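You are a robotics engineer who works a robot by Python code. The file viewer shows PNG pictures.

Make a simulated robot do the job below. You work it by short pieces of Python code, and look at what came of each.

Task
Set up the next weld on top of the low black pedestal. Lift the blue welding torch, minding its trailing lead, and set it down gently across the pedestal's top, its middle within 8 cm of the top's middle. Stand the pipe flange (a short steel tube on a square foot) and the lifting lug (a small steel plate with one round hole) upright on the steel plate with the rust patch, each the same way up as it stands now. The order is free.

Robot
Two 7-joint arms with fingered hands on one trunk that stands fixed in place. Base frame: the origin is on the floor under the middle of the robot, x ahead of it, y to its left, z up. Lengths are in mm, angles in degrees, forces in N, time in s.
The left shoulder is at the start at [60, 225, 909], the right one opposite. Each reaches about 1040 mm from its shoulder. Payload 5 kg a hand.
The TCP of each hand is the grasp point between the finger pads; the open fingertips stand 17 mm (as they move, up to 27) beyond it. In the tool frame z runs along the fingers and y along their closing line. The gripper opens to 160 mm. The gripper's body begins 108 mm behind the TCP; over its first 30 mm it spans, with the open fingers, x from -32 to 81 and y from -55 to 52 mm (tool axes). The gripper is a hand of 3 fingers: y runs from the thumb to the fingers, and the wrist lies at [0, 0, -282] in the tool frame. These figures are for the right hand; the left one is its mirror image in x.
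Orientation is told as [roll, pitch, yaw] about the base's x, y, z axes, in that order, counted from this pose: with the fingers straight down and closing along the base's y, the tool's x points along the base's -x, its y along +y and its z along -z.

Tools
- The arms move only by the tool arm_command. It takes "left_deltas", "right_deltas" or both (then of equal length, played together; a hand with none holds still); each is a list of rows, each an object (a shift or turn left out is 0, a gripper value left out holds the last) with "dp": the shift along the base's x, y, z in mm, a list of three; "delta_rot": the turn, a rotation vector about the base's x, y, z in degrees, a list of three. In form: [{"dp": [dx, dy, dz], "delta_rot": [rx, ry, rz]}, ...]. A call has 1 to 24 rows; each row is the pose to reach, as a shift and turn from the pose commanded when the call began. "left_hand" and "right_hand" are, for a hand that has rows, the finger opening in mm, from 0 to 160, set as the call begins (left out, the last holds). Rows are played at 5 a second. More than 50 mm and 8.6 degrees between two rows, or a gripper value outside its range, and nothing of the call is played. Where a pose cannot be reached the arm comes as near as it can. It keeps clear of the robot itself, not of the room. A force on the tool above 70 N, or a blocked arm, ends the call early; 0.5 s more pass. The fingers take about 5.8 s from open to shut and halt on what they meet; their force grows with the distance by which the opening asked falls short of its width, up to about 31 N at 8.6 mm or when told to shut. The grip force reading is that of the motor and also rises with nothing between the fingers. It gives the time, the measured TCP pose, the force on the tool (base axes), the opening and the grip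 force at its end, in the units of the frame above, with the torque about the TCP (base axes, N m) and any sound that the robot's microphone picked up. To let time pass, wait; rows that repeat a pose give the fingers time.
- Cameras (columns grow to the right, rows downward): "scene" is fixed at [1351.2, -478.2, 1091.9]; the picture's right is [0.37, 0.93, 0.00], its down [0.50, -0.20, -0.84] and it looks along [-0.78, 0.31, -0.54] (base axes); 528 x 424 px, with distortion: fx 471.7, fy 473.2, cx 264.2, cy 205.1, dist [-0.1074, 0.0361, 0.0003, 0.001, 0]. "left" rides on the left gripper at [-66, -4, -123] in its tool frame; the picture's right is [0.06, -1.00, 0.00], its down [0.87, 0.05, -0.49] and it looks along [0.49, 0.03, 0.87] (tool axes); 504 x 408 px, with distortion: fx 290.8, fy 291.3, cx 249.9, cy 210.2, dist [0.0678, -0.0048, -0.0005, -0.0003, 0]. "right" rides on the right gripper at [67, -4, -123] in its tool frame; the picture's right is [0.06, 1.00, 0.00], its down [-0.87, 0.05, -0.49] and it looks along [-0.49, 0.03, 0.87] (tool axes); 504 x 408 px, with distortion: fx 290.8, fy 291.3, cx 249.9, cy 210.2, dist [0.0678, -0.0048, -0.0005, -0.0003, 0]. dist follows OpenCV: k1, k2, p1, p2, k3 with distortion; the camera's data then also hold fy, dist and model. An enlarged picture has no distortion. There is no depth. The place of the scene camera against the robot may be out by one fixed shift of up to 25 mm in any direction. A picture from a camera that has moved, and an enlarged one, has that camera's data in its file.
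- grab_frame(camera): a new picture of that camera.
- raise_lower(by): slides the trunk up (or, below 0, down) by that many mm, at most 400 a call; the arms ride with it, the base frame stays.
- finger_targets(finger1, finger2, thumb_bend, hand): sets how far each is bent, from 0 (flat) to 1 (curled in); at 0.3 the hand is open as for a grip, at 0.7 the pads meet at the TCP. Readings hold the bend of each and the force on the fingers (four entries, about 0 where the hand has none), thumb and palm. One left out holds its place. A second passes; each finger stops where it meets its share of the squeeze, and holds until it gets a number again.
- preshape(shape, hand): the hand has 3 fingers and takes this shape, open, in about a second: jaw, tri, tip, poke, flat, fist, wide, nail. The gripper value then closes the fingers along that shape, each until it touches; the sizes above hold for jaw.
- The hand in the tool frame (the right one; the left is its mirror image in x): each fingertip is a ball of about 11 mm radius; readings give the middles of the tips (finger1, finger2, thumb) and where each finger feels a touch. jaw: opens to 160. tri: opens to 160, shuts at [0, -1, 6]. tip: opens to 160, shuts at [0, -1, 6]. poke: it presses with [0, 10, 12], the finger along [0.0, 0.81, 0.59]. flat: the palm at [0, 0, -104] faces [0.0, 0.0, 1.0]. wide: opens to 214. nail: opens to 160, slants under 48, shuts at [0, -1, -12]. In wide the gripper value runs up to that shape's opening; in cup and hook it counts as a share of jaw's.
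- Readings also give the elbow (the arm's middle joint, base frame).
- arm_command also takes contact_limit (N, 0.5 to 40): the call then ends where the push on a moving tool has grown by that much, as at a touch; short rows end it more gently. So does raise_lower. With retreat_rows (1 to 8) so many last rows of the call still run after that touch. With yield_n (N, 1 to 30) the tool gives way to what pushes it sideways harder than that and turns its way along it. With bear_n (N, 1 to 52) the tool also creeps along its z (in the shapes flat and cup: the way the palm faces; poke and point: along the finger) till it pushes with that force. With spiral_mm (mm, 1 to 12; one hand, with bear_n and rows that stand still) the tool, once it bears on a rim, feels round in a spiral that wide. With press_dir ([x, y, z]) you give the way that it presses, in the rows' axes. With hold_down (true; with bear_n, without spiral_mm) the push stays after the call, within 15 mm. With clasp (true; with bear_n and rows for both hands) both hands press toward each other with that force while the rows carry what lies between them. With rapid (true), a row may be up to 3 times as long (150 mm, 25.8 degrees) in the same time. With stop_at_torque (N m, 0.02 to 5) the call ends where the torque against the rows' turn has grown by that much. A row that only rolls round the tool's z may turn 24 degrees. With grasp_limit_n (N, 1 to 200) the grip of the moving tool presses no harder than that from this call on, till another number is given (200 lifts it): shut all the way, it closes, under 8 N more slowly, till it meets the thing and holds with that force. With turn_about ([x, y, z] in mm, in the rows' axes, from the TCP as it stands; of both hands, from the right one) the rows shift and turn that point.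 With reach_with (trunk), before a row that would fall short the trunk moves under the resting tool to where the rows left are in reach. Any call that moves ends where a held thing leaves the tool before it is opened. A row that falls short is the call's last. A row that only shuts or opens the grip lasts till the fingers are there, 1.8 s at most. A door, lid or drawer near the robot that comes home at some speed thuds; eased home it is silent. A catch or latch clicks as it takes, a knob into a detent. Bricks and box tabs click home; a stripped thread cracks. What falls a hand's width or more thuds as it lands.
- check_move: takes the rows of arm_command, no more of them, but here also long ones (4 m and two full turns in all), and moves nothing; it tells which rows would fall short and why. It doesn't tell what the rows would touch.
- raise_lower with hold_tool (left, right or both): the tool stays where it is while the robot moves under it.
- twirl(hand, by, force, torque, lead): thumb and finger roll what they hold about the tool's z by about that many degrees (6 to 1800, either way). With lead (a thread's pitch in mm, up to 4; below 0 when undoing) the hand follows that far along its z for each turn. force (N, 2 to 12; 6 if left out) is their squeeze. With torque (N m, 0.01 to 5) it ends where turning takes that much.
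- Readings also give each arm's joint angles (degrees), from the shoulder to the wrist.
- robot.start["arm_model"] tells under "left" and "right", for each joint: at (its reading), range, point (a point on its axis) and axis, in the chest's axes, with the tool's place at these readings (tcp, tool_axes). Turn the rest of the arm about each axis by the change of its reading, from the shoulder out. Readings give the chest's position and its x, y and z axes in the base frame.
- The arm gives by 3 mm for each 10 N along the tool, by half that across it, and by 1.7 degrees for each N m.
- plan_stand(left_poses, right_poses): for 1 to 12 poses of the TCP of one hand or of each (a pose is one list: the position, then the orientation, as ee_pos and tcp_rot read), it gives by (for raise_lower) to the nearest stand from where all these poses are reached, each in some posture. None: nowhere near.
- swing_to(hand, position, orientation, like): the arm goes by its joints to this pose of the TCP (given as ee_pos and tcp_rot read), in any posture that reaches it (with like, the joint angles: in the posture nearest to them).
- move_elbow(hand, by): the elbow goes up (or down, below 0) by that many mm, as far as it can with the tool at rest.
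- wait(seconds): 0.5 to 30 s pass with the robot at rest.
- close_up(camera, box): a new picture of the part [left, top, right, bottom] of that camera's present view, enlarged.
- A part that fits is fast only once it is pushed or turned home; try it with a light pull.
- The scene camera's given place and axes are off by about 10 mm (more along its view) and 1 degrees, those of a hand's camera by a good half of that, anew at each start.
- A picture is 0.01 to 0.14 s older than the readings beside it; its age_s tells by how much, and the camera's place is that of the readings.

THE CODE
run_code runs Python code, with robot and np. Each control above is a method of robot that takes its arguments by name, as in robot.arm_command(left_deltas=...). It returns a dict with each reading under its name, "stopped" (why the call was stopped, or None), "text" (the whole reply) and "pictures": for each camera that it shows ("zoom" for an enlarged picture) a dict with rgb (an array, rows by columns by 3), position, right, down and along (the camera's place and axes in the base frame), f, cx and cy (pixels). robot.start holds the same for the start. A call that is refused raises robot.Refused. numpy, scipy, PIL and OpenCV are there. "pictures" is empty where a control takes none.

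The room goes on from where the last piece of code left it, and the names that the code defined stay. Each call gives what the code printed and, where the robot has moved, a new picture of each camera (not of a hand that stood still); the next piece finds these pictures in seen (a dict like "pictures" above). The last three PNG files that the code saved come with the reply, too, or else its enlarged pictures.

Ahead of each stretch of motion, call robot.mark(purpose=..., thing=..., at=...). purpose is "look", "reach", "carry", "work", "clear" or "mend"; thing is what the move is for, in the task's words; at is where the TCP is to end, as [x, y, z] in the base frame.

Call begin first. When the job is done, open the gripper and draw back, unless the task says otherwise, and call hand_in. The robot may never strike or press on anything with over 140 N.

Request:
begin()

```text
The code runs in /workdir/runs/start0.
time_s: 0.0
left_ee_pos: [711.3, 161.6, 803.9]
left_tcp_rot: [0.0, 0.0, 0.0]
left_contact_force: [-0.3, -0.1, 0.6]
left_wrist_torque: [0.0, 0.0, 0.01]
left_opening: 160.1
left_gripper_force: 0.1
left_shape: jaw
left_bend: [0.3, 0.3, 0.3]
left_finger forces: [0.0, 0.0, 0.1, 0.0, 0.0, 0.1]
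left_fingertips: [[-15.0, 90.7, 5.3], [15.0, 91.8, 5.3], [-0.5, -91.8, 4.9]]
left_joint angles: [-16.1, 47.6, -11.0, 65.5, -36.7, 84.1, 78.6]
left_elbow: [372.1, 231.0, 1164.4]
right_ee_pos: [586.2, -479.8, 803.9]
right_tcp_rot: [0.0, 0.0, 0.1]
right_contact_force: [0.3, 0.3, -0.5]
right_wrist_torque: [-0.01, 0.0, 0.01]
right_opening: 159.9
right_gripper_force: 0.0
right_shape: jaw
right_bend: [0.3, 0.3, 0.3]
right_finger forces: [0.1, 0.1, 0.0, 0.0, 0.1, 0.1]
right_fingertips: [[14.5, 90.2, 7.6], [-14.9, 90.7, 6.8], [0.3, -91.4, 4.1]]
right_joint angles: [13.7, 26.1, -7.2, 85.2, -38.3, 74.1, -123.4]
right_elbow: [262.7, -395.6, 1213.2]
trunk travel left (down, up): [-297.0, 293.0]
chest position: [1.4, -0.1, 908.7]
chest axes: [[1.0, 0.0, -0.0001], [0.0, 1.0, 0.0001], [0.0001, -0.0001, 1.0]]
at 0 s; pictures: scene, right, left
```

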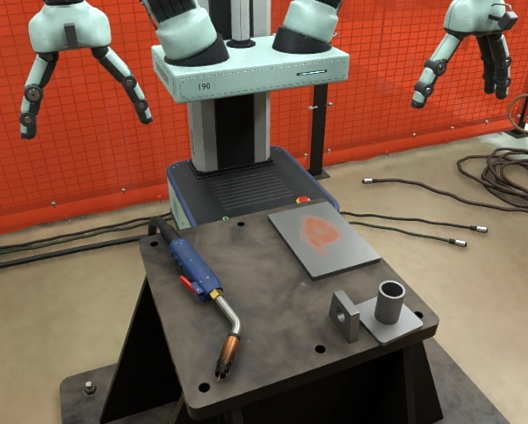

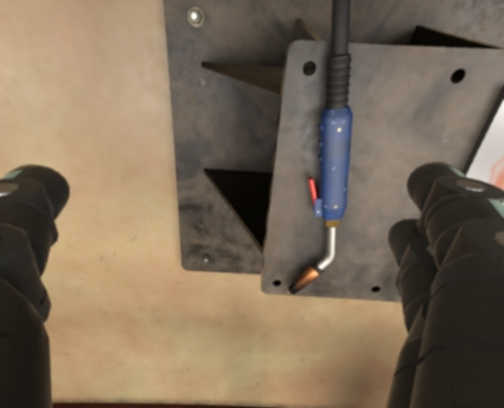

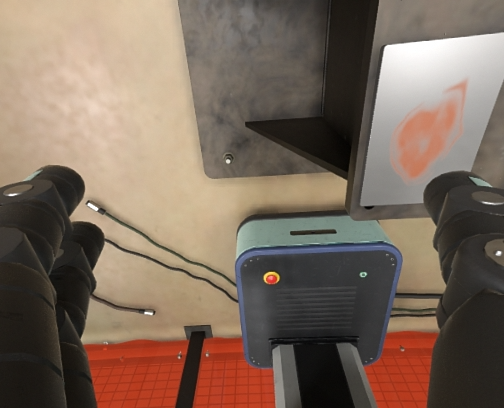

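```python
import numpy as np, cv2
from PIL import Image
S=robot.start
print(S.keys())
for k,p in S['pictures'].items():
    print(k,{a:(b if a!='rgb' else b.shape) for a,b in p.items()})
print(S['arm_model'])
for k,p in S['pictures'].items():
    Image.fromarray(p['rgb']).resize((p['rgb'].shape[1]*2,p['rgb'].shape[0]*2),Image.LANCZOS).save(f'start_{k}.png')
```

```text
dict_keys(['stopped', 'text', 'time_s', 'left_ee_pos', 'left_tcp_rot', 'left_contact_force', 'left_wrist_torque', 'left_opening', 'left_gripper_force', 'left_shape', 'left_bend', 'left_finger forces', 'left_fingertips', 'left_joint angles', 'left_elbow', 'right_ee_pos', 'right_tcp_rot', 'right_contact_force', 'right_wrist_torque', 'right_opening', 'right_gripper_force', 'right_shape', 'right_bend', 'right_finger forces', 'right_fingertips', 'right_joint angles', 'right_elbow', 'trunk travel left (down, up)', 'chest position', 'chest axes', 'pictures', 'arm_model'])
scene {'position': array([1351.2, -478.2, 1091.9]), 'right': array([0.3678, 0.9299, 0.    ]), 'down': array([ 0.4995, -0.1976, -0.8435]), 'along': array([-0.7844,  0.3103, -0.5371]), 'f': 471.7, 'cx': 264.2, 'cy': 205.1, 'fy': 473.2, 'dist': array([-0.1074,  0.0361,  0.0003,  0.001 ,  0.    ]), 'model': 'radial', 'age_s': 0.035, 'rgb': (424, 528, 3)}
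right {'position': array([ 518.7, -484.3,  926.5]), 'right': array([-6.080e-02,  9.981e-01, -8.000e-04]), 'down': array([0.8689, 0.0534, 0.492 ]), 'along': array([ 0.4912,  0.0292, -0.8706]), 'f': 290.8, 'cx': 249.9, 'cy': 210.2, 'fy': 291.3, 'dist': array([ 0.0678, -0.0048, -0.0005, -0.0003,  0.    ]), 'model': 'radial', 'age_s': 0.033, 'rgb': (408, 504, 3)}
left {'position': array([777.3, 157.2, 927.4]), 'right': array([-6.290e-02, -9.981e-01,  2.000e-04]), 'down': array([-0.8699,  0.0549,  0.4901]), 'along': array([-0.4892,  0.0306, -0.8716]), 'f': 290.8, 'cx': 249.9, 'cy': 210.2, 'fy': 291.3, 'dist': array([ 0.0678, -0.0048, -0.0005, -0.0003,  0.    ]), 'model': 'radial', 'age_s': 0.018, 'rgb': (408, 504, 3)}
{'left': {'at': [-16.13, 47.59, -11.04, 65.48, -36.67, 84.09, 78.57], 'range': [[-129.0, 129.0], [-84.0, 118.0], [-147.0, 147.0], [2.0, 147.0], [-164.0, 164.0], [-164.0, 164.0], [-172.0, 172.0]], 'point': [[59.9, 166.3, -160.4], [59.9, 224.9, 0.1], [145.4, 229.5, 84.9], [371.6, 230.7, 256.3], [489.7, 212.3, 255.2], [711.1, 161.9, 176.6], [711.1, 161.8, 106.6]], 'axis': [[-0.0001, 0.343, 0.9394], [0.2779, 0.9024, -0.3294], [-0.7092, -0.0386, -0.7039], [0.1487, 0.9679, -0.2028], [-0.9213, 0.2101, 0.3272], [-0.1718, 0.8488, 0.5], [-0.0002, 0.0002, 1.0]], 'slides': [False, False, False, False, False, False, False], 'tcp': [711.2, 161.8, -105.1], 'tool_axes': [[-1.0, 0.0, -0.0002], [0.0, 1.0, -0.0002], [0.0002, -0.0002, -1.0]]}, 'right': {'at': [13.71, 26.12, -7.21, 85.2, -38.33, 74.11, -123.39], 'range': [[-129.0, 129.0], [-84.0, 118.0], [-147.0, 147.0], [2.0, 147.0], [-164.0, 164.0], [-164.0, 164.0], [-172.0, 172.0]], 'point': [[59.9, -166.2, -160.3], [59.9, -224.7, 0.1], [111.4, -273.7, 97.4], [264.2, -394.1, 304.1], [376.3, -431.5, 285.7], [585.0, -478.7, 176.4],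 [585.0, -478.8, 106.4]], 'axis': [[0.0001, 0.3428, -0.9394], [0.237, 0.9126, 0.3331], [0.4277, -0.4058, 0.8077], [0.3446, 0.8993, 0.2694], [0.8686, -0.1965, -0.455], [0.4772, 0.7224, -0.5003], [0.0004, -0.0005, -1.0]], 'slides': [False, False, False, False, False, False, False], 'tcp': [585.1, -478.9, -105.3], 'tool_axes': [[-1.0, 0.0007, -0.0004], [0.0007, 1.0, -0.0005], [0.0004, -0.0005, -1.0]]}}
at 0 s; pictures: start_scene.png, start_right.png, start_left.png
```

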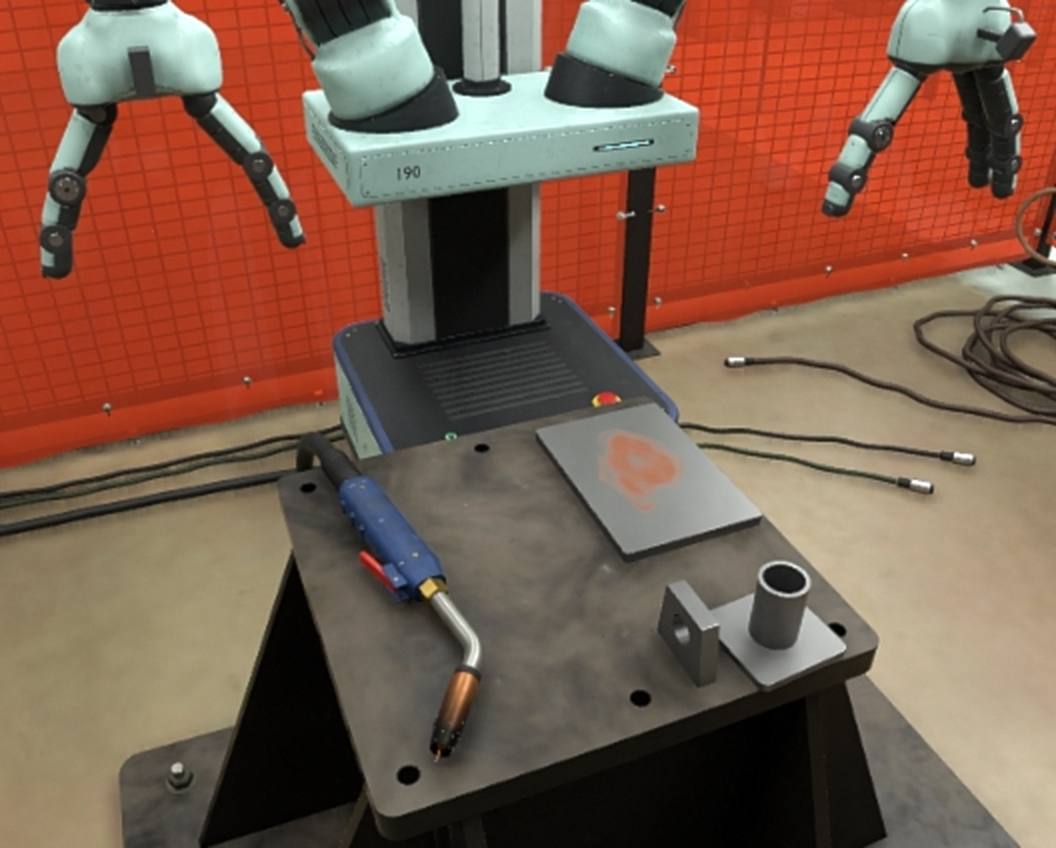

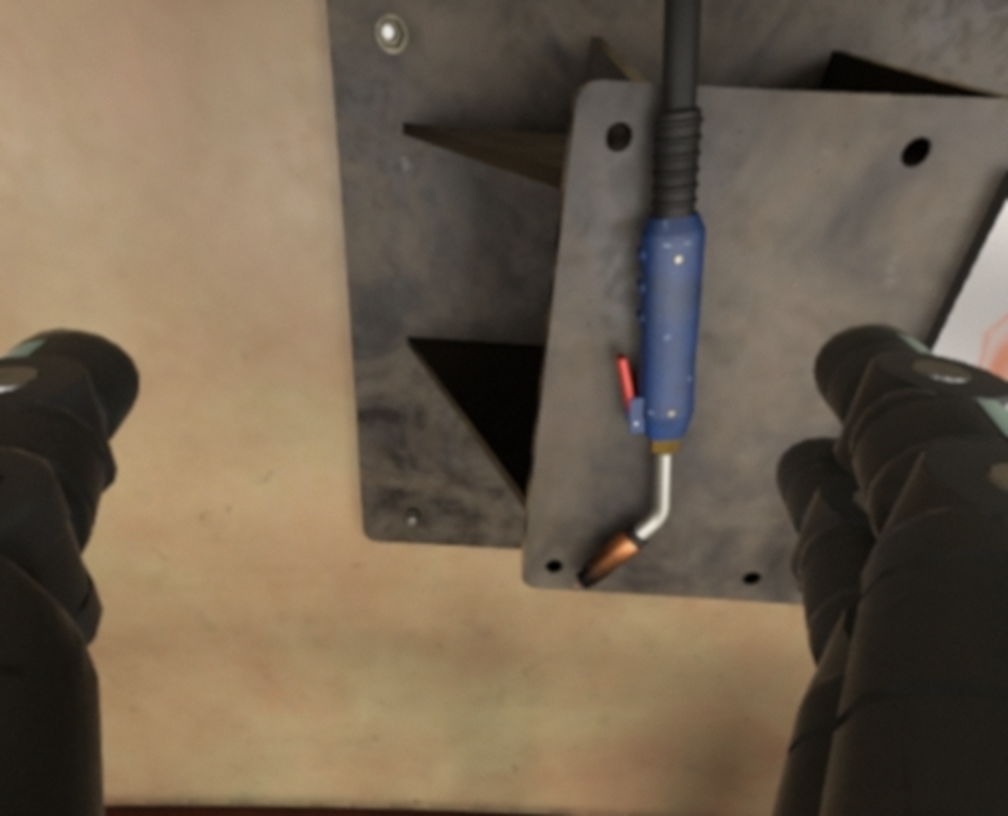

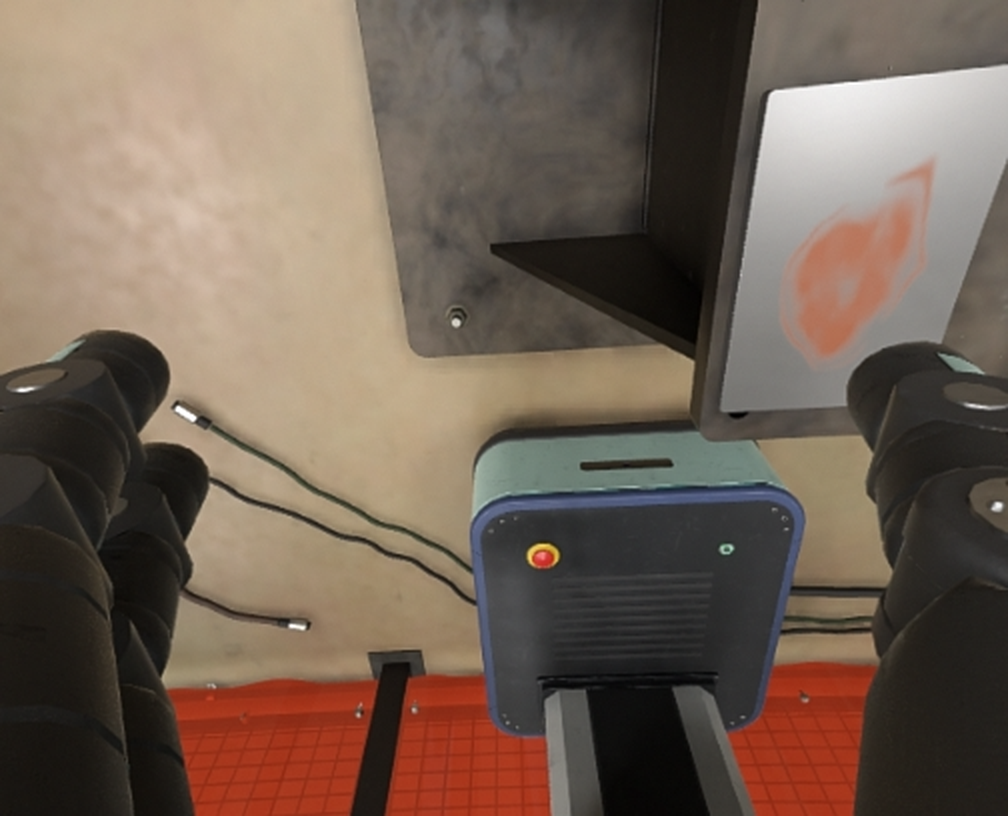

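```python
z1=robot.close_up(camera='scene',box=[315,260,445,365])['pictures']['zoom']
z2=robot.close_up(camera='scene',box=[125,195,275,395])['pictures']['zoom']
z3=robot.close_up(camera='scene',box=[255,185,395,295])['pictures']['zoom']
for z in (z1,z2,z3): print({a:(b if a!='rgb' else b.shape) for a,b in z.items()})
```

```text
{'position': array([1351.2, -478.2, 1091.9]), 'right': array([0.3678, 0.9299, 0.    ]), 'down': array([ 0.4995, -0.1976, -0.8435]), 'along': array([-0.7844,  0.3103, -0.5371]), 'f': 1844.1, 'cx': -197.9, 'cy': -214.5, 'age_s': 0.035, 'rgb': (425, 528, 3)}
{'position': array([1351.2, -478.2, 1091.9]), 'right': array([0.3678, 0.9299, 0.    ]), 'down': array([ 0.4995, -0.1976, -0.8435]), 'along': array([-0.7844,  0.3103, -0.5371]), 'f': 980.5, 'cx': 401.1, 'cy': 21.0, 'age_s': 0.035, 'rgb': (425, 528, 3)}
{'position': array([1351.2, -478.2, 1091.9]), 'right': array([0.3678, 0.9299, 0.    ]), 'down': array([ 0.4995, -0.1976, -0.8435]), 'along': array([-0.7844,  0.3103, -0.5371]), 'f': 1760.0, 'cx': 34.4, 'cy': 81.0, 'age_s': 0.035, 'rgb': (425, 528, 3)}
at 0 s; pictures: 002_zoom.png, 003_zoom.png, 004_zoom.png
```

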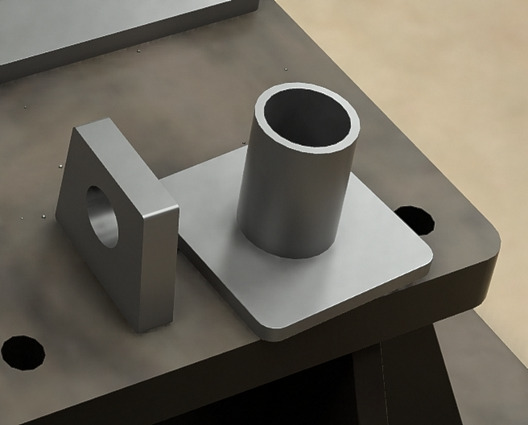

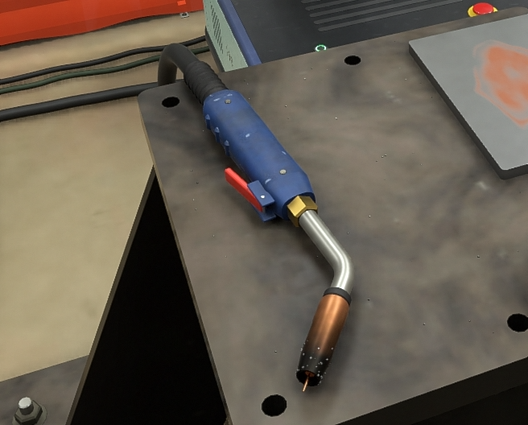

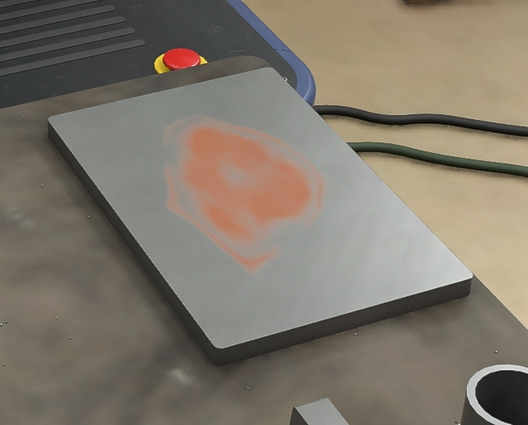

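```python
def ray(p,u,v):
    fx=p['f'];fy=p.get('fy',fx)
    K=np.array([[fx,0,p['cx']],[0,fy,p['cy']],[0,0,1.]])
    d=p.get('dist',None)
    if d is None: x=(u-p['cx'])/fx;y=(v-p['cy'])/fy
    else:
        x,y=cv2.undistortPointsIter(np.array([[[u,v]]],float),K,np.array(d,float),None,None,(3,50,1e-9))[0,0]
    r=x*np.array(p['right'])+y*np.array(p['down'])+np.array(p['along'])
    return np.array(p['position'],float),r/np.linalg.norm(r)
def proj(p,P):
    P=np.atleast_2d(np.array(P,float))-p['position']
    c=np.stack([P@p['right'],P@p['down'],P@p['along']],1)
    fx=p['f'];fy=p.get('fy',fx)
    K=np.array([[fx,0,p['cx']],[0,fy,p['cy']],[0,0,1.]])
    d=p.get('dist',None)
    if d is None:d=np.zeros(5)
    return cv2.projectPoints(c,np.zeros(3),np.zeros(3),K,np.array(d,float))[0][:,0]
def onz(p,u,v,z):
    o,r=ray(p,u,v);return o+r*(z-o[2])/r[2]
def tri(*obs):
    A=np.zeros((3,3));b=np.zeros(3);rs=[]
    for p,u,v in obs:
        o,r=ray(p,u,v);M=np.eye(3)-np.outer(r,r);A+=M;b+=M@o;rs.append((o,M))
    X=np.linalg.solve(A,b)
    return X,[float(np.linalg.norm(M@(X-o))) for o,M in rs]
np.set_printoptions(precision=1,suppress=True)
sc,ri,le=[S['pictures'][k] for k in('scene','right','left')]
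h=lambda u,v:((u+.5)/2-.5,(v+.5)/2-.5)
for n,a,b in [('A',(308,488),(619,136)),('B',(481,448),(916,151)),('C',(408,775),(554,566)),('D',(640,698),(751,578)),('screw1',(366,486),(679,259)),('screw2',(413,553),(671,413))]:
    print(n,tri((sc,*h(*a)),(ri,*h(*b))))
for n,a,b in [('P1',(654,403),(722,411)),('P2',(761,516),(768,92))]:
    print(n,tri((sc,*h(*a)),(le,*h(*b))))
zr=robot.close_up(camera='right',box=[250,0,504,200])['pictures']['zoom']
zr2=robot.close_up(camera='right',box=[240,160,420,310])['pictures']['zoom']
zl=robot.close_up(camera='left',box=[320,20,504,230])['pictures']['zoom']
```

```text
A (array([ 542.5, -405.7,  501. ]), [0.3029147388760624, 0.30291473887588244])
B (array([ 543.5, -215.6,  503.4]), [0.7415336845825411, 0.7415336845825016])
C (array([ 917.7, -405.1,  500.8]), [2.8426118023224296, 2.84261180232245])
D (array([ 917.7, -214.4,  503. ]), [2.4777014209477994, 2.4777014209476693])
screw1 (array([ 609.5, -358.4,  536.4]), [2.5634632732478533, 2.5634632732478466])
screw2 (array([ 723.2, -341.4,  538.2]), [1.2752538250397, 1.2752538250396932])
P1 (array([545. ,  -4.7, 515.3]), [1.2102174326715676, 1.2102174326716888])
P2 (array([763.8,  -3.1, 512.1]), [2.338729233809424, 2.338729233809407])
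at 0 s; pictures: 005_zoom.png, 006_zoom.png, 007_zoom.png
```

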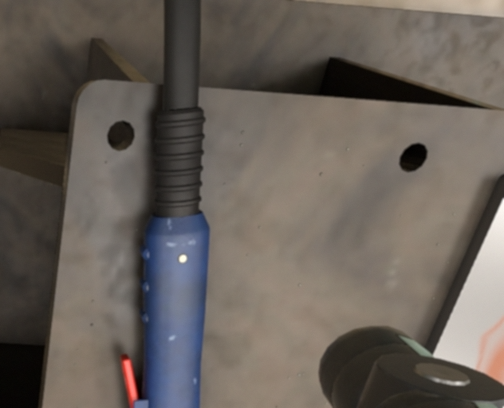

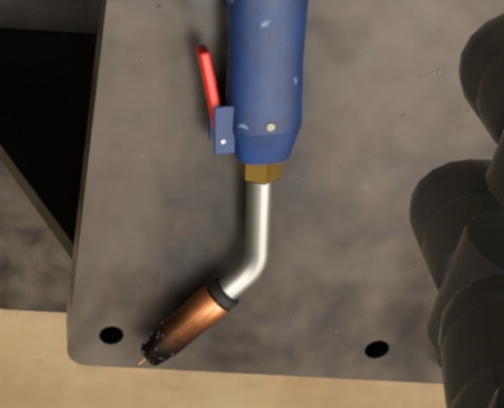

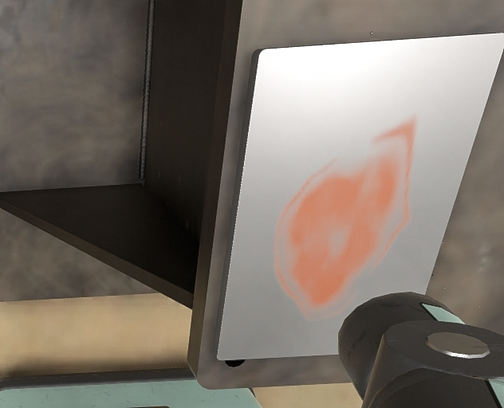

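```python
Z=502
def ortho(p,z,x0=430,x1=1000,y0=-500,y1=70,s=1.6):
    xs=np.arange(x0,x1,1/s);ys=np.arange(y0,y1,1/s)
    X,Y=np.meshgrid(xs,ys,indexing='ij')
    uv=proj(p,np.stack([X.ravel(),Y.ravel(),np.full(X.size,z)],1)).reshape(*X.shape,2).astype(np.float32)
    im=cv2.remap(p['rgb'],uv[...,0],uv[...,1],cv2.INTER_CUBIC).copy()
    for x in range(int(np.ceil(x0/50)*50),x1,50):
        r=int((x-x0)*s);cv2.line(im,(0,r),(8,r),(255,255,0),1);cv2.putText(im,str(x),(10,r+4),0,.35,(255,255,0),1)
        for y in range(int(np.ceil(y0/50)*50),y1,50):
            cv2.circle(im,(int((y-y0)*s),r),1,(0,255,0),-1)
    for y in range(int(np.ceil(y0/50)*50),y1,50):
        c=int((y-y0)*s);cv2.putText(im,str(y),(c-14,12),0,.35,(255,255,0),1)
    return im
Image.fromarray(ortho(sc,Z)).save('o1.png')
Image.fromarray(ortho(ri,Z+19)).save('o2.png')
print('lug bottom', onz(z1,137,333,Z),onz(z1,173,321,Z),onz(z1,55,220,Z))
for zt in (560,565,570,575):
    print(zt,'lug top',onz(z1,143,218,zt),onz(z1,179,207,zt),onz(z1,74,127,zt),onz(z1,108,118,zt))
print('hole',onz(z1,414,220,Z),onz(z1,23,352,Z))
print('flange foot',[onz(z1,u,v,Z+8) for u,v in [(268,333),(438,260),(248,143),(165,177),(180,235),(352,174)]])
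print('tube base',onz(z1,238,217,Z+8),onz(z1,336,230,Z+8),onz(z1,290,259,Z+8))
for zt in (570,575,580,585): print(zt,'tube top',onz(z1,307,118,zt),onz(z1,255,110,zt),onz(z1,360,126,zt))
print('plate',[onz(z3,u,v,Z+10) for u,v in [(47,118),(274,67),(474,275),(217,350)]])
print('plate L',[onz(le,*h(u,v),Z+10) for u,v in [(722,411),(768,92),(1007,65),(942,342)]])
```

```text
lug bottom [ 924.8 -163.2  502. ] [ 924.7 -146.3  502. ] [ 857.2 -164.5  502. ]
560 lug top [ 917.5 -162.8  560. ] [ 917.6 -146.5  560. ] [ 862. -163.  560.] [ 862.4 -147.2  560. ]
565 lug top [ 921.6 -165.7  565. ] [ 921.6 -149.6  565. ] [ 866.6 -166.   565. ] [ 867.  -150.3  565. ]
570 lug top [ 925.6 -168.7  570. ] [ 925.7 -152.7  570. ] [ 871.2 -168.9  570. ] [ 871.6 -153.4  570. ]
575 lug top [ 929.7 -171.6  575. ] [ 929.8 -155.8  575. ] [ 875.8 -171.9  575. ] [ 876.2 -156.5  575. ]
hole [914.6 -19.4 502. ] [ 916.4 -210.8  502. ]
flange foot [array([ 949.8, -118.7,  510. ]), array([943. , -30.6, 510. ]), array([854. , -65.5, 510. ]), array([ 858.8, -111.5,  510. ]), array([ 891.1, -123.5,  510. ]), array([887.6, -33.7, 510. ])]
tube base [891.2 -94.8 510. ] [913.  -60.2 510. ] [919.7 -87.8 510. ]
570 tube top [901.7 -77.4 570. ] [889.7 -94.6 570. ] [913.6 -60.  570. ]
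575 tube top [906.  -81.2 575. ] [894.1 -98.2 575. ] [917.8 -64.  575. ]
580 tube top [910.3 -85.1 580. ] [ 898.6 -101.9  580. ] [922. -68. 580.]
585 tube top [914.6 -88.9 585. ] [ 903.  -105.6  585. ] [926.2 -72.  585. ]
plate [array([ 545.1, -151.3,  512. ]), array([544. ,   1.2, 512. ]), array([764.5,   1.1, 512. ]), array([ 767.9, -150.3,  512. ])]
plate L [array([542. ,  -6.8, 512. ]), array([762. ,  -4.8, 512. ]), array([ 762.4, -138. ,  512. ]), array([ 590. , -157.4,  512. ])]
at 0 s; pictures: o1.png, o2.png
```

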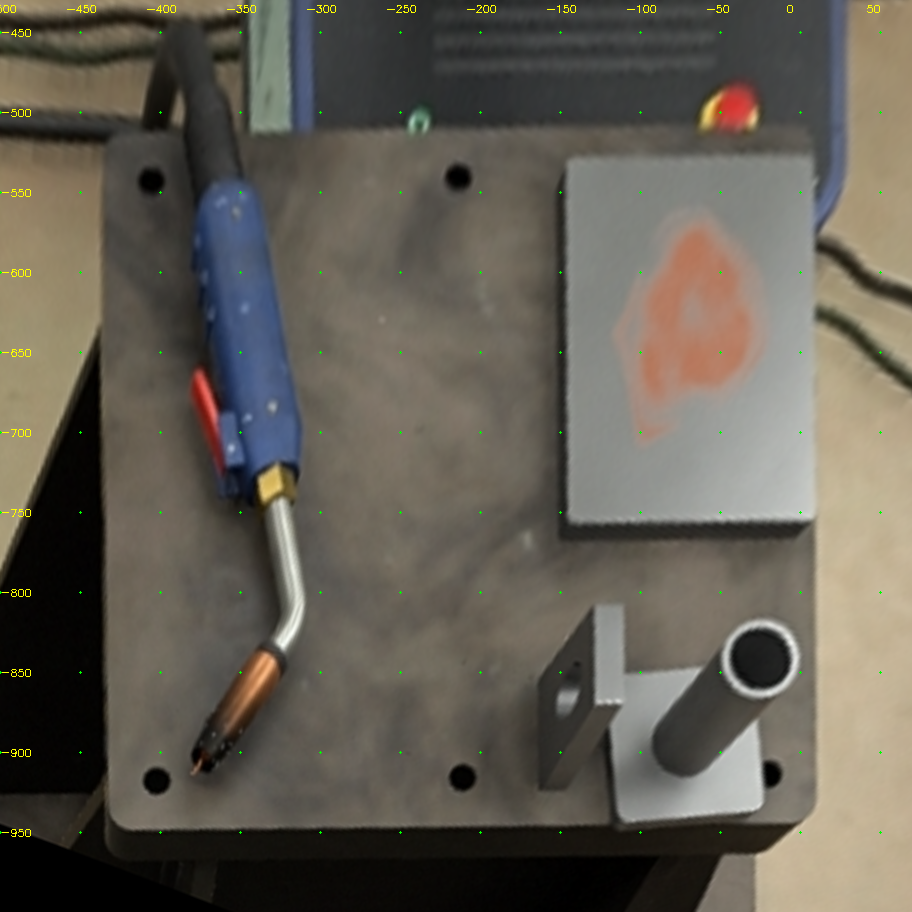

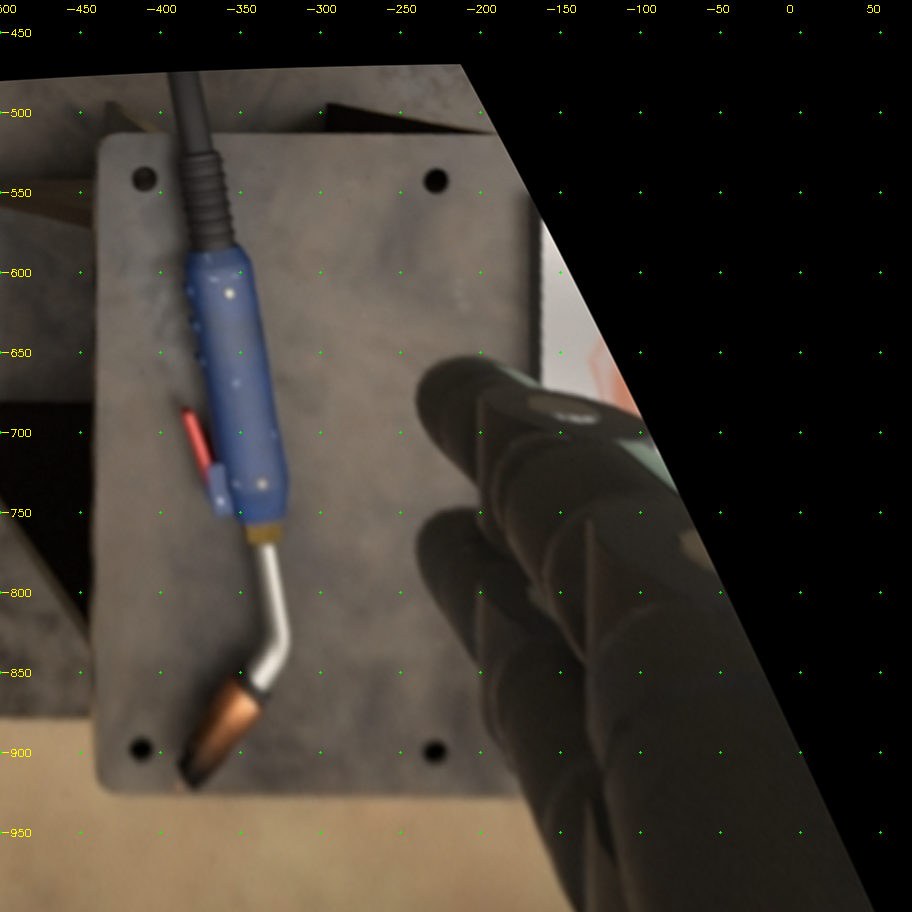

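```python
from scipy.spatial.transform import Rotation as Rot, Slerp
from scipy.interpolate import CubicSpline
R0=np.diag([-1.,1,-1])
def Rm(rpy): return Rot.from_euler('xyz',rpy,degrees=True)
def axes(rpy): return Rm(rpy).as_matrix()@R0
cmd={h_:[np.array(S[h_+'_ee_pos'],float),np.array(S[h_+'_tcp_rot'],float)] for h_ in('left','right')}
def row(hand,p,rpy):
    p0,r0=cmd[hand]
    R=rpy if isinstance(rpy,Rot) else Rm(rpy)
    return {'dp':[float(v) for v in np.array(p)-p0],'delta_rot':[float(v) for v in (R*Rm(r0).inv()).as_rotvec(degrees=True)]}
def chk(hand,poses):
    r=robot.check_move(**{hand+'_deltas':[row(hand,p,o) for p,o in poses]});print(hand,r['text'])
for t in (35,40,45):
    o=[0,-t,-20];z=axes(o)[:,2];g=np.array([902,-77,548])-14*z
    o2=[0,-t,-23];pl=np.array([605,-70,558])-14*axes(o2)[:,2]
    print(t,g)
    chk('left',[(g-90*z,o),(g,o),(g+[0,0,40],o),(pl+[0,0,30],o2),(pl,o2)])
for t in (20,25,30):
    o=[0,-t,0];z=axes(o)[:,2];g=np.array([891,-155,548])-10*z
    pl=np.array([715,-100,558])-10*z
    print(t,g)
    chk('right',[(g-90*z,o),(g,o),(g+[0,0,40],o),(pl+[0,0,30],o),(pl,o),(pl+[0,0,80],o),([655,-355,620],[0,0,9]),([655,-355,531],[0,0,9]),([655,-230,531],[0,0,9])])
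print(onz(sc,*h(0,528),10),onz(sc,*h(285,480),10),onz(le,*h(800,592),10),onz(le,*h(880,592),10))
zz=robot.close_up(camera='scene',box=[110,195,200,265])['pictures']['zoom']
zlug=robot.close_up(camera='scene',box=[305,280,395,350])['pictures']['zoom']
```

```text
35 [894.5 -74.3 559.5]
left every row is in reach
left fingertips at the last pose, as now bent (base frame): [[648.0, 11.0, 573.0], [625.0, 20.0, 556.0], [564.0, -153.0, 565.0]]
40 [893.5 -73.9 558.7]
left every row is in reach
left fingertips at the last pose, as now bent (base frame): [[646.0, 11.0, 574.0], [625.0, 20.0, 554.0], [564.0, -152.0, 565.0]]
45 [892.7 -73.6 557.9]
left every row is in reach
left fingertips at the last pose, as now bent (base frame): [[645.0, 12.0, 574.0], [626.0, 20.0, 553.0], [563.0, -152.0, 564.0]]
20 [ 887.6 -155.   557.4]
right every row is in reach
right fingertips at the last pose, as now bent (base frame): [[625.0, -143.0, 524.0], [655.0, -138.0, 524.0], [668.0, -320.0, 526.0]]
25 [ 886.8 -155.   557.1]
right every row is in reach
right fingertips at the last pose, as now bent (base frame): [[625.0, -143.0, 524.0], [655.0, -138.0, 524.0], [668.0, -320.0, 526.0]]
30 [ 886.  -155.   556.7]
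right every row is in reach
right fingertips at the last pose, as now bent (base frame): [[625.0, -143.0, 524.0], [655.0, -138.0, 524.0], [668.0, -320.0, 526.0]]
[-214.8 -906.4   10. ] [-171.3 -382.1   10. ] [-191.  -416.8   10. ] [-196.9 -577.4   10. ]
at 0 s; pictures: scene, 014_zoom.png, 015_zoom.png
```

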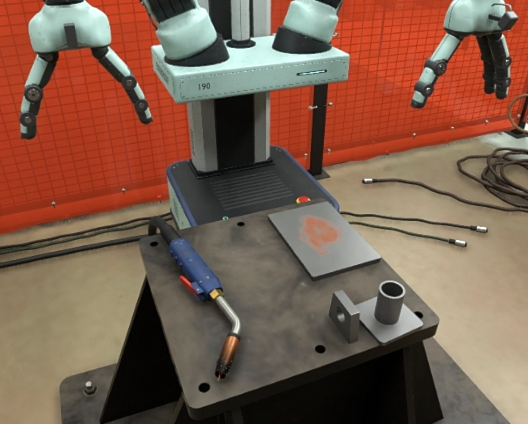

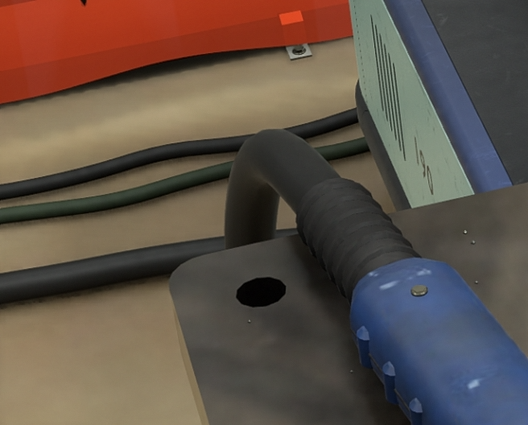

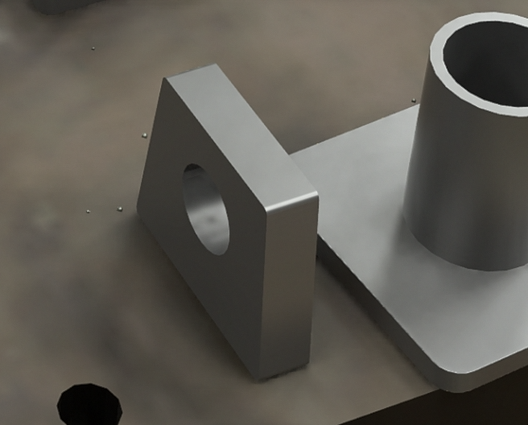

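```python
log=[]
def ease(n):
    t=np.arange(1,n+1)/n
    return t*t*(3-2*t)
def path(hand,pts,rpy=None,n=10,rspan=(0,1),s=None):
    """Bezier curve from the commanded pose by control points pts"""
    from math import comb
    p0,r0=cmd[hand]
    C=np.array([p0]+[np.array(p,float) for p in pts]);k=len(C)-1
    u=np.linspace(0,1,400)
    B=sum(comb(k,i)*(u**i*(1-u)**(k-i))[:,None]*C[i] for i in range(k+1))
    L=np.r_[0,np.cumsum(np.linalg.norm(np.diff(B,axis=0),axis=1))];L=L/max(L[-1],1e-9)
    s=ease(n) if s is None else s
    P=np.stack([np.interp(s,L,B[:,i]) for i in range(3)],1)
    if rpy is None: rpy=r0
    sl=Slerp([0,1],Rot.concatenate([Rm(r0),Rm(rpy)]))
    return [(P[i],sl(float(np.clip((s[i]-rspan[0])/(rspan[1]-rspan[0]),0,1)))) for i in range(len(s))]
def show(r,hand):
    print('t',r['time_s'],'stopped',r['stopped'])
    for k in ('ee_pos','tcp_rot','contact_force','wrist_torque','opening','gripper_force','finger forces','fingertips','joint angles','elbow'):
        print(' ',k,r.get(hand+'_'+k))
    for k in r:
        if k not in S and k not in('pictures',): print(' *',k,r[k])
    print('  chest',r.get('chest position'))
def play(hand,poses,opening=None,**kw):
    a={hand+'_deltas':[row(hand,p,o) for p,o in poses]}
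    if opening is not None:a[hand+'_hand']=opening
    r=robot.arm_command(**a,**kw);log.append(r)
    if r['stopped'] is None:
        p,o=poses[-1];o=o.as_euler('xyz',degrees=True) if isinstance(o,Rot) else o
        cmd[hand]=[np.array(p,float),np.array(o,float)]
    else:
        cmd[hand]=[np.array(r[hand+'_ee_pos'],float),np.array(r[hand+'_tcp_rot'],float)]
    show(r,hand);return r
oF=[0,-38,-20];zF=axes(oF)[:,2];gF=np.array([902,-77,548])-14*zF
pre=gF-90*zF
robot.mark(purpose='reach',thing='pipe flange',at=[float(v) for v in gF])
r=play('left',path('left',[pre-90*zF,pre],oF,n=17,rspan=(0,.9)),opening=70)
print(r['pictures'].keys())
```

```text
t 3.9 stopped None
  ee_pos [841.9, -54.7, 628.9]
  tcp_rot [0.1, -38.0, -20.2]
  contact_force [0.4, -0.2, 0.4]
  wrist_torque [-0.01, 0.01, 0.01]
  opening 69.8
  gripper_force 0.0
  finger forces [0.0, 0.1, 0.0, 0.0, 0.0, 0.0]
  fingertips [[-15.2, 44.9, 5.8], [14.8, 44.7, 6.2], [-0.2, -46.6, 4.4]]
  joint angles [-24.2, 68.9, -13.3, 71.3, -30.0, 11.3, 109.0]
  elbow [419.6, 119.2, 1062.8]
 * left joints allow a turn about the tool's z of [310.0, -150.0]
  chest [1.5, -0.1, 908.7]
dict_keys([])
at 4 s; pictures: scene, left
```

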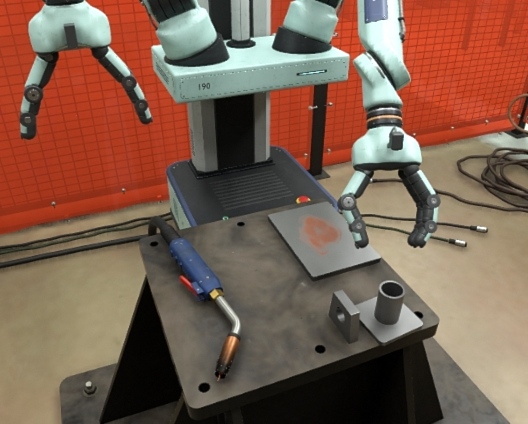

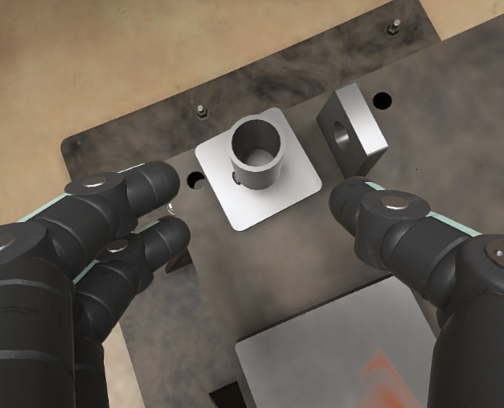

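```python
L1=seen['left'];SC1=seen['scene'];rL1=r
zl1=robot.close_up(camera='left',box=[175,95,335,240])['pictures']['zoom']
zl2=robot.close_up(camera='left',box=[295,75,415,190])['pictures']['zoom']
zs1=robot.close_up(camera='scene',box=[325,170,445,265])['pictures']['zoom']
T=np.array(r['left_ee_pos'])+np.array(r['left_fingertips'])@axes(r['left_tcp_rot']).T
print(T,proj(zs1,T),proj(L1,T))
print(L1['position'],zl1['f'],zl2['f'],zs1['f'])
```

```text
[[872.  -17.9 633.7]
 [849.9 -10.  615. ]
 [828.5 -99.4 625.5]] [[405.8 307.2]
 [378.8 310. ]
 [155.1 308.3]] [[153.6 178.5]
 [167.1 230.8]
 [345.3 197.2]]
[819.4 -50.9 767.4] 827.8 1049.9 2029.4
at 4 s; pictures: 019_zoom.png, 020_zoom.png, 021_zoom.png
```

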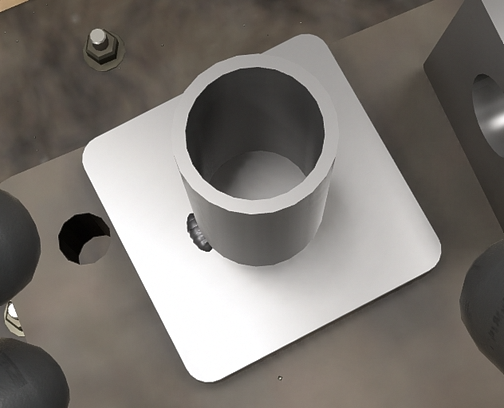

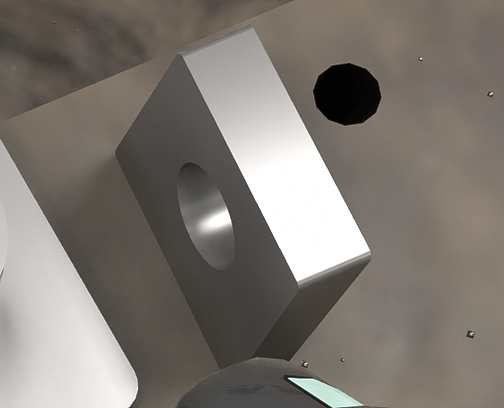

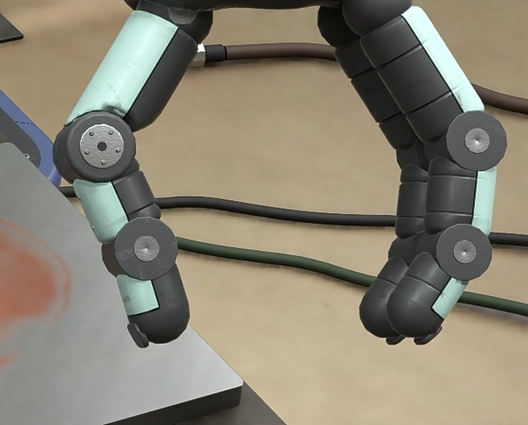

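```python
print('tube top',tri((z1,307,118),(zl1,255.5,134)))
print('hole E',tri((z1,414,220),(zl1,85,239)))
print('hole D',tri((z1,23,352),(zl2,347.5,94.5)))
for n,a,b in [('far +y',(317,193),(179,54)),('far -y',(266,210),(253,26)),('near +y',(216,64),(298,286)),('near -y',(164,78),(371,256))]:
    print('lug',n,tri((zlug,*a),(zl2,*b)))
print('lug bottom far +y',tri((zlug,309,365),(zl2,115,153)))
print('plate corner',tri((z3,474,275),(L1,235,344)),tri((z3,217,350),(L1,404,273)))
print('tube rim', [onz(zl1,u,v,570) for u,v in[(172,134),(339,134),(255,54),(255,214)]])
print('foot',[onz(zl1,u,v,509) for u,v in[(77,148),(200,390),(448,262),(315,27)]])
print('lug hole',onz(zl2,206,216,535),onz(zlug,206,209,535))
```

```text
tube top (array([895.8, -76.5, 565. ]), [3.248355443023425, 3.2483554430233186])
hole E (array([909.7, -18.5, 496.8]), [3.0525631347523388, 3.052563134752296])
hole D (array([ 909.8, -211.2,  497.6]), [3.9624823199630224, 3.9624823199630055])
lug far +y (array([ 912.6, -147.4,  557.7]), [3.3673618370552623, 3.3673618370553235])
lug far -y (array([ 912.3, -163.7,  557.7]), [4.023498903971724, 4.023498903971861])
lug near +y (array([ 856.9, -147.2,  557.5]), [3.775738083727941, 3.7757380837279637])
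lug near -y (array([ 856.6, -163.6,  557.5]), [3.5795684206506144, 3.579568420650632])
lug bottom far +y (array([ 919.9, -147.4,  497.8]), [3.8289539107707, 3.828953910770628])
plate corner (array([762.4,  -0.2, 511.4]), [2.3515262618017743, 2.3515262618018595]) (array([ 762.5, -151.1,  511. ]), [3.93690443548614, 3.936904435486089])
tube rim [array([900.4, -59.2, 570. ]), array([883.5, -97.3, 570. ]), array([911.5, -86.6, 570. ]), array([873. , -70.1, 570. ])]
foot [array([933.6, -31.2, 509. ]), array([844.3, -37.9, 509. ]), array([ 850.7, -125.8,  509. ]), array([ 940.5, -119.5,  509. ])]
lug hole [ 881.6 -149.1  535. ] [ 890.3 -163.   535. ]
at 4 s; pictures: none, as the robot has not moved
```

```python
def tips(r,hand): return np.array(r[hand+'_ee_pos'])+np.array(r[hand+'_fingertips'])@axes(r[hand+'_tcp_rot']).T
def ballsil(p,c,rad=11):
    d=c-p['position'];D=np.linalg.norm(d);d/=D
    a=np.cross(d,[0.3,0.2,1]);a/=np.linalg.norm(a);b=np.cross(d,a)
    t=np.linspace(0,2*np.pi,40);rr=rad*np.sqrt(1-(rad/D)**2)
    return proj(p,c-d*rad*rad/D+rr*(np.outer(np.cos(t),a)+np.outer(np.sin(t),b)))
def over(p,curves,name,s=2,dots=True):
    im=cv2.resize(p['rgb'],None,fx=s,fy=s,interpolation=cv2.INTER_CUBIC).copy()
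    for c in curves:
        c=(np.array(c)+.5)*s-.5
        if dots:
            for q in c: cv2.circle(im,(int(round(q[0])),int(round(q[1]))),1,(0,255,0),-1)
        else: cv2.polylines(im,[np.round(c).astype(np.int32)],False,(0,255,0),1)
    Image.fromarray(im).save(name)
zl3=robot.close_up(camera='left',box=[110,130,400,290])['pictures']['zoom']
over(zl3,[ballsil(zl3,c) for c in tips(rL1,'left')],'a.png')
over(zs1,[ballsil(zs1,c) for c in tips(rL1,'left')],'b.png')
zs2=robot.close_up(camera='scene',box=[10,60,165,160])['pictures']['zoom']
over(zs2,[ballsil(zs2,c) for c in tips(rL1,'right')],'c.png')
print(proj(zl3,tips(rL1,'left')),proj(zs2,tips(rL1,'right')),zl3['f'],zs2['f'])
```

```text
[[ 74.5 149. ]
 [ 97.9 240.5]
 [410.6 181.7]] [[460.5 228.1]
 [470.9 246.2]
 [ 84.9 282.9]] 513.6 1508.3
at 4 s; pictures: a.png, b.png, c.png
```

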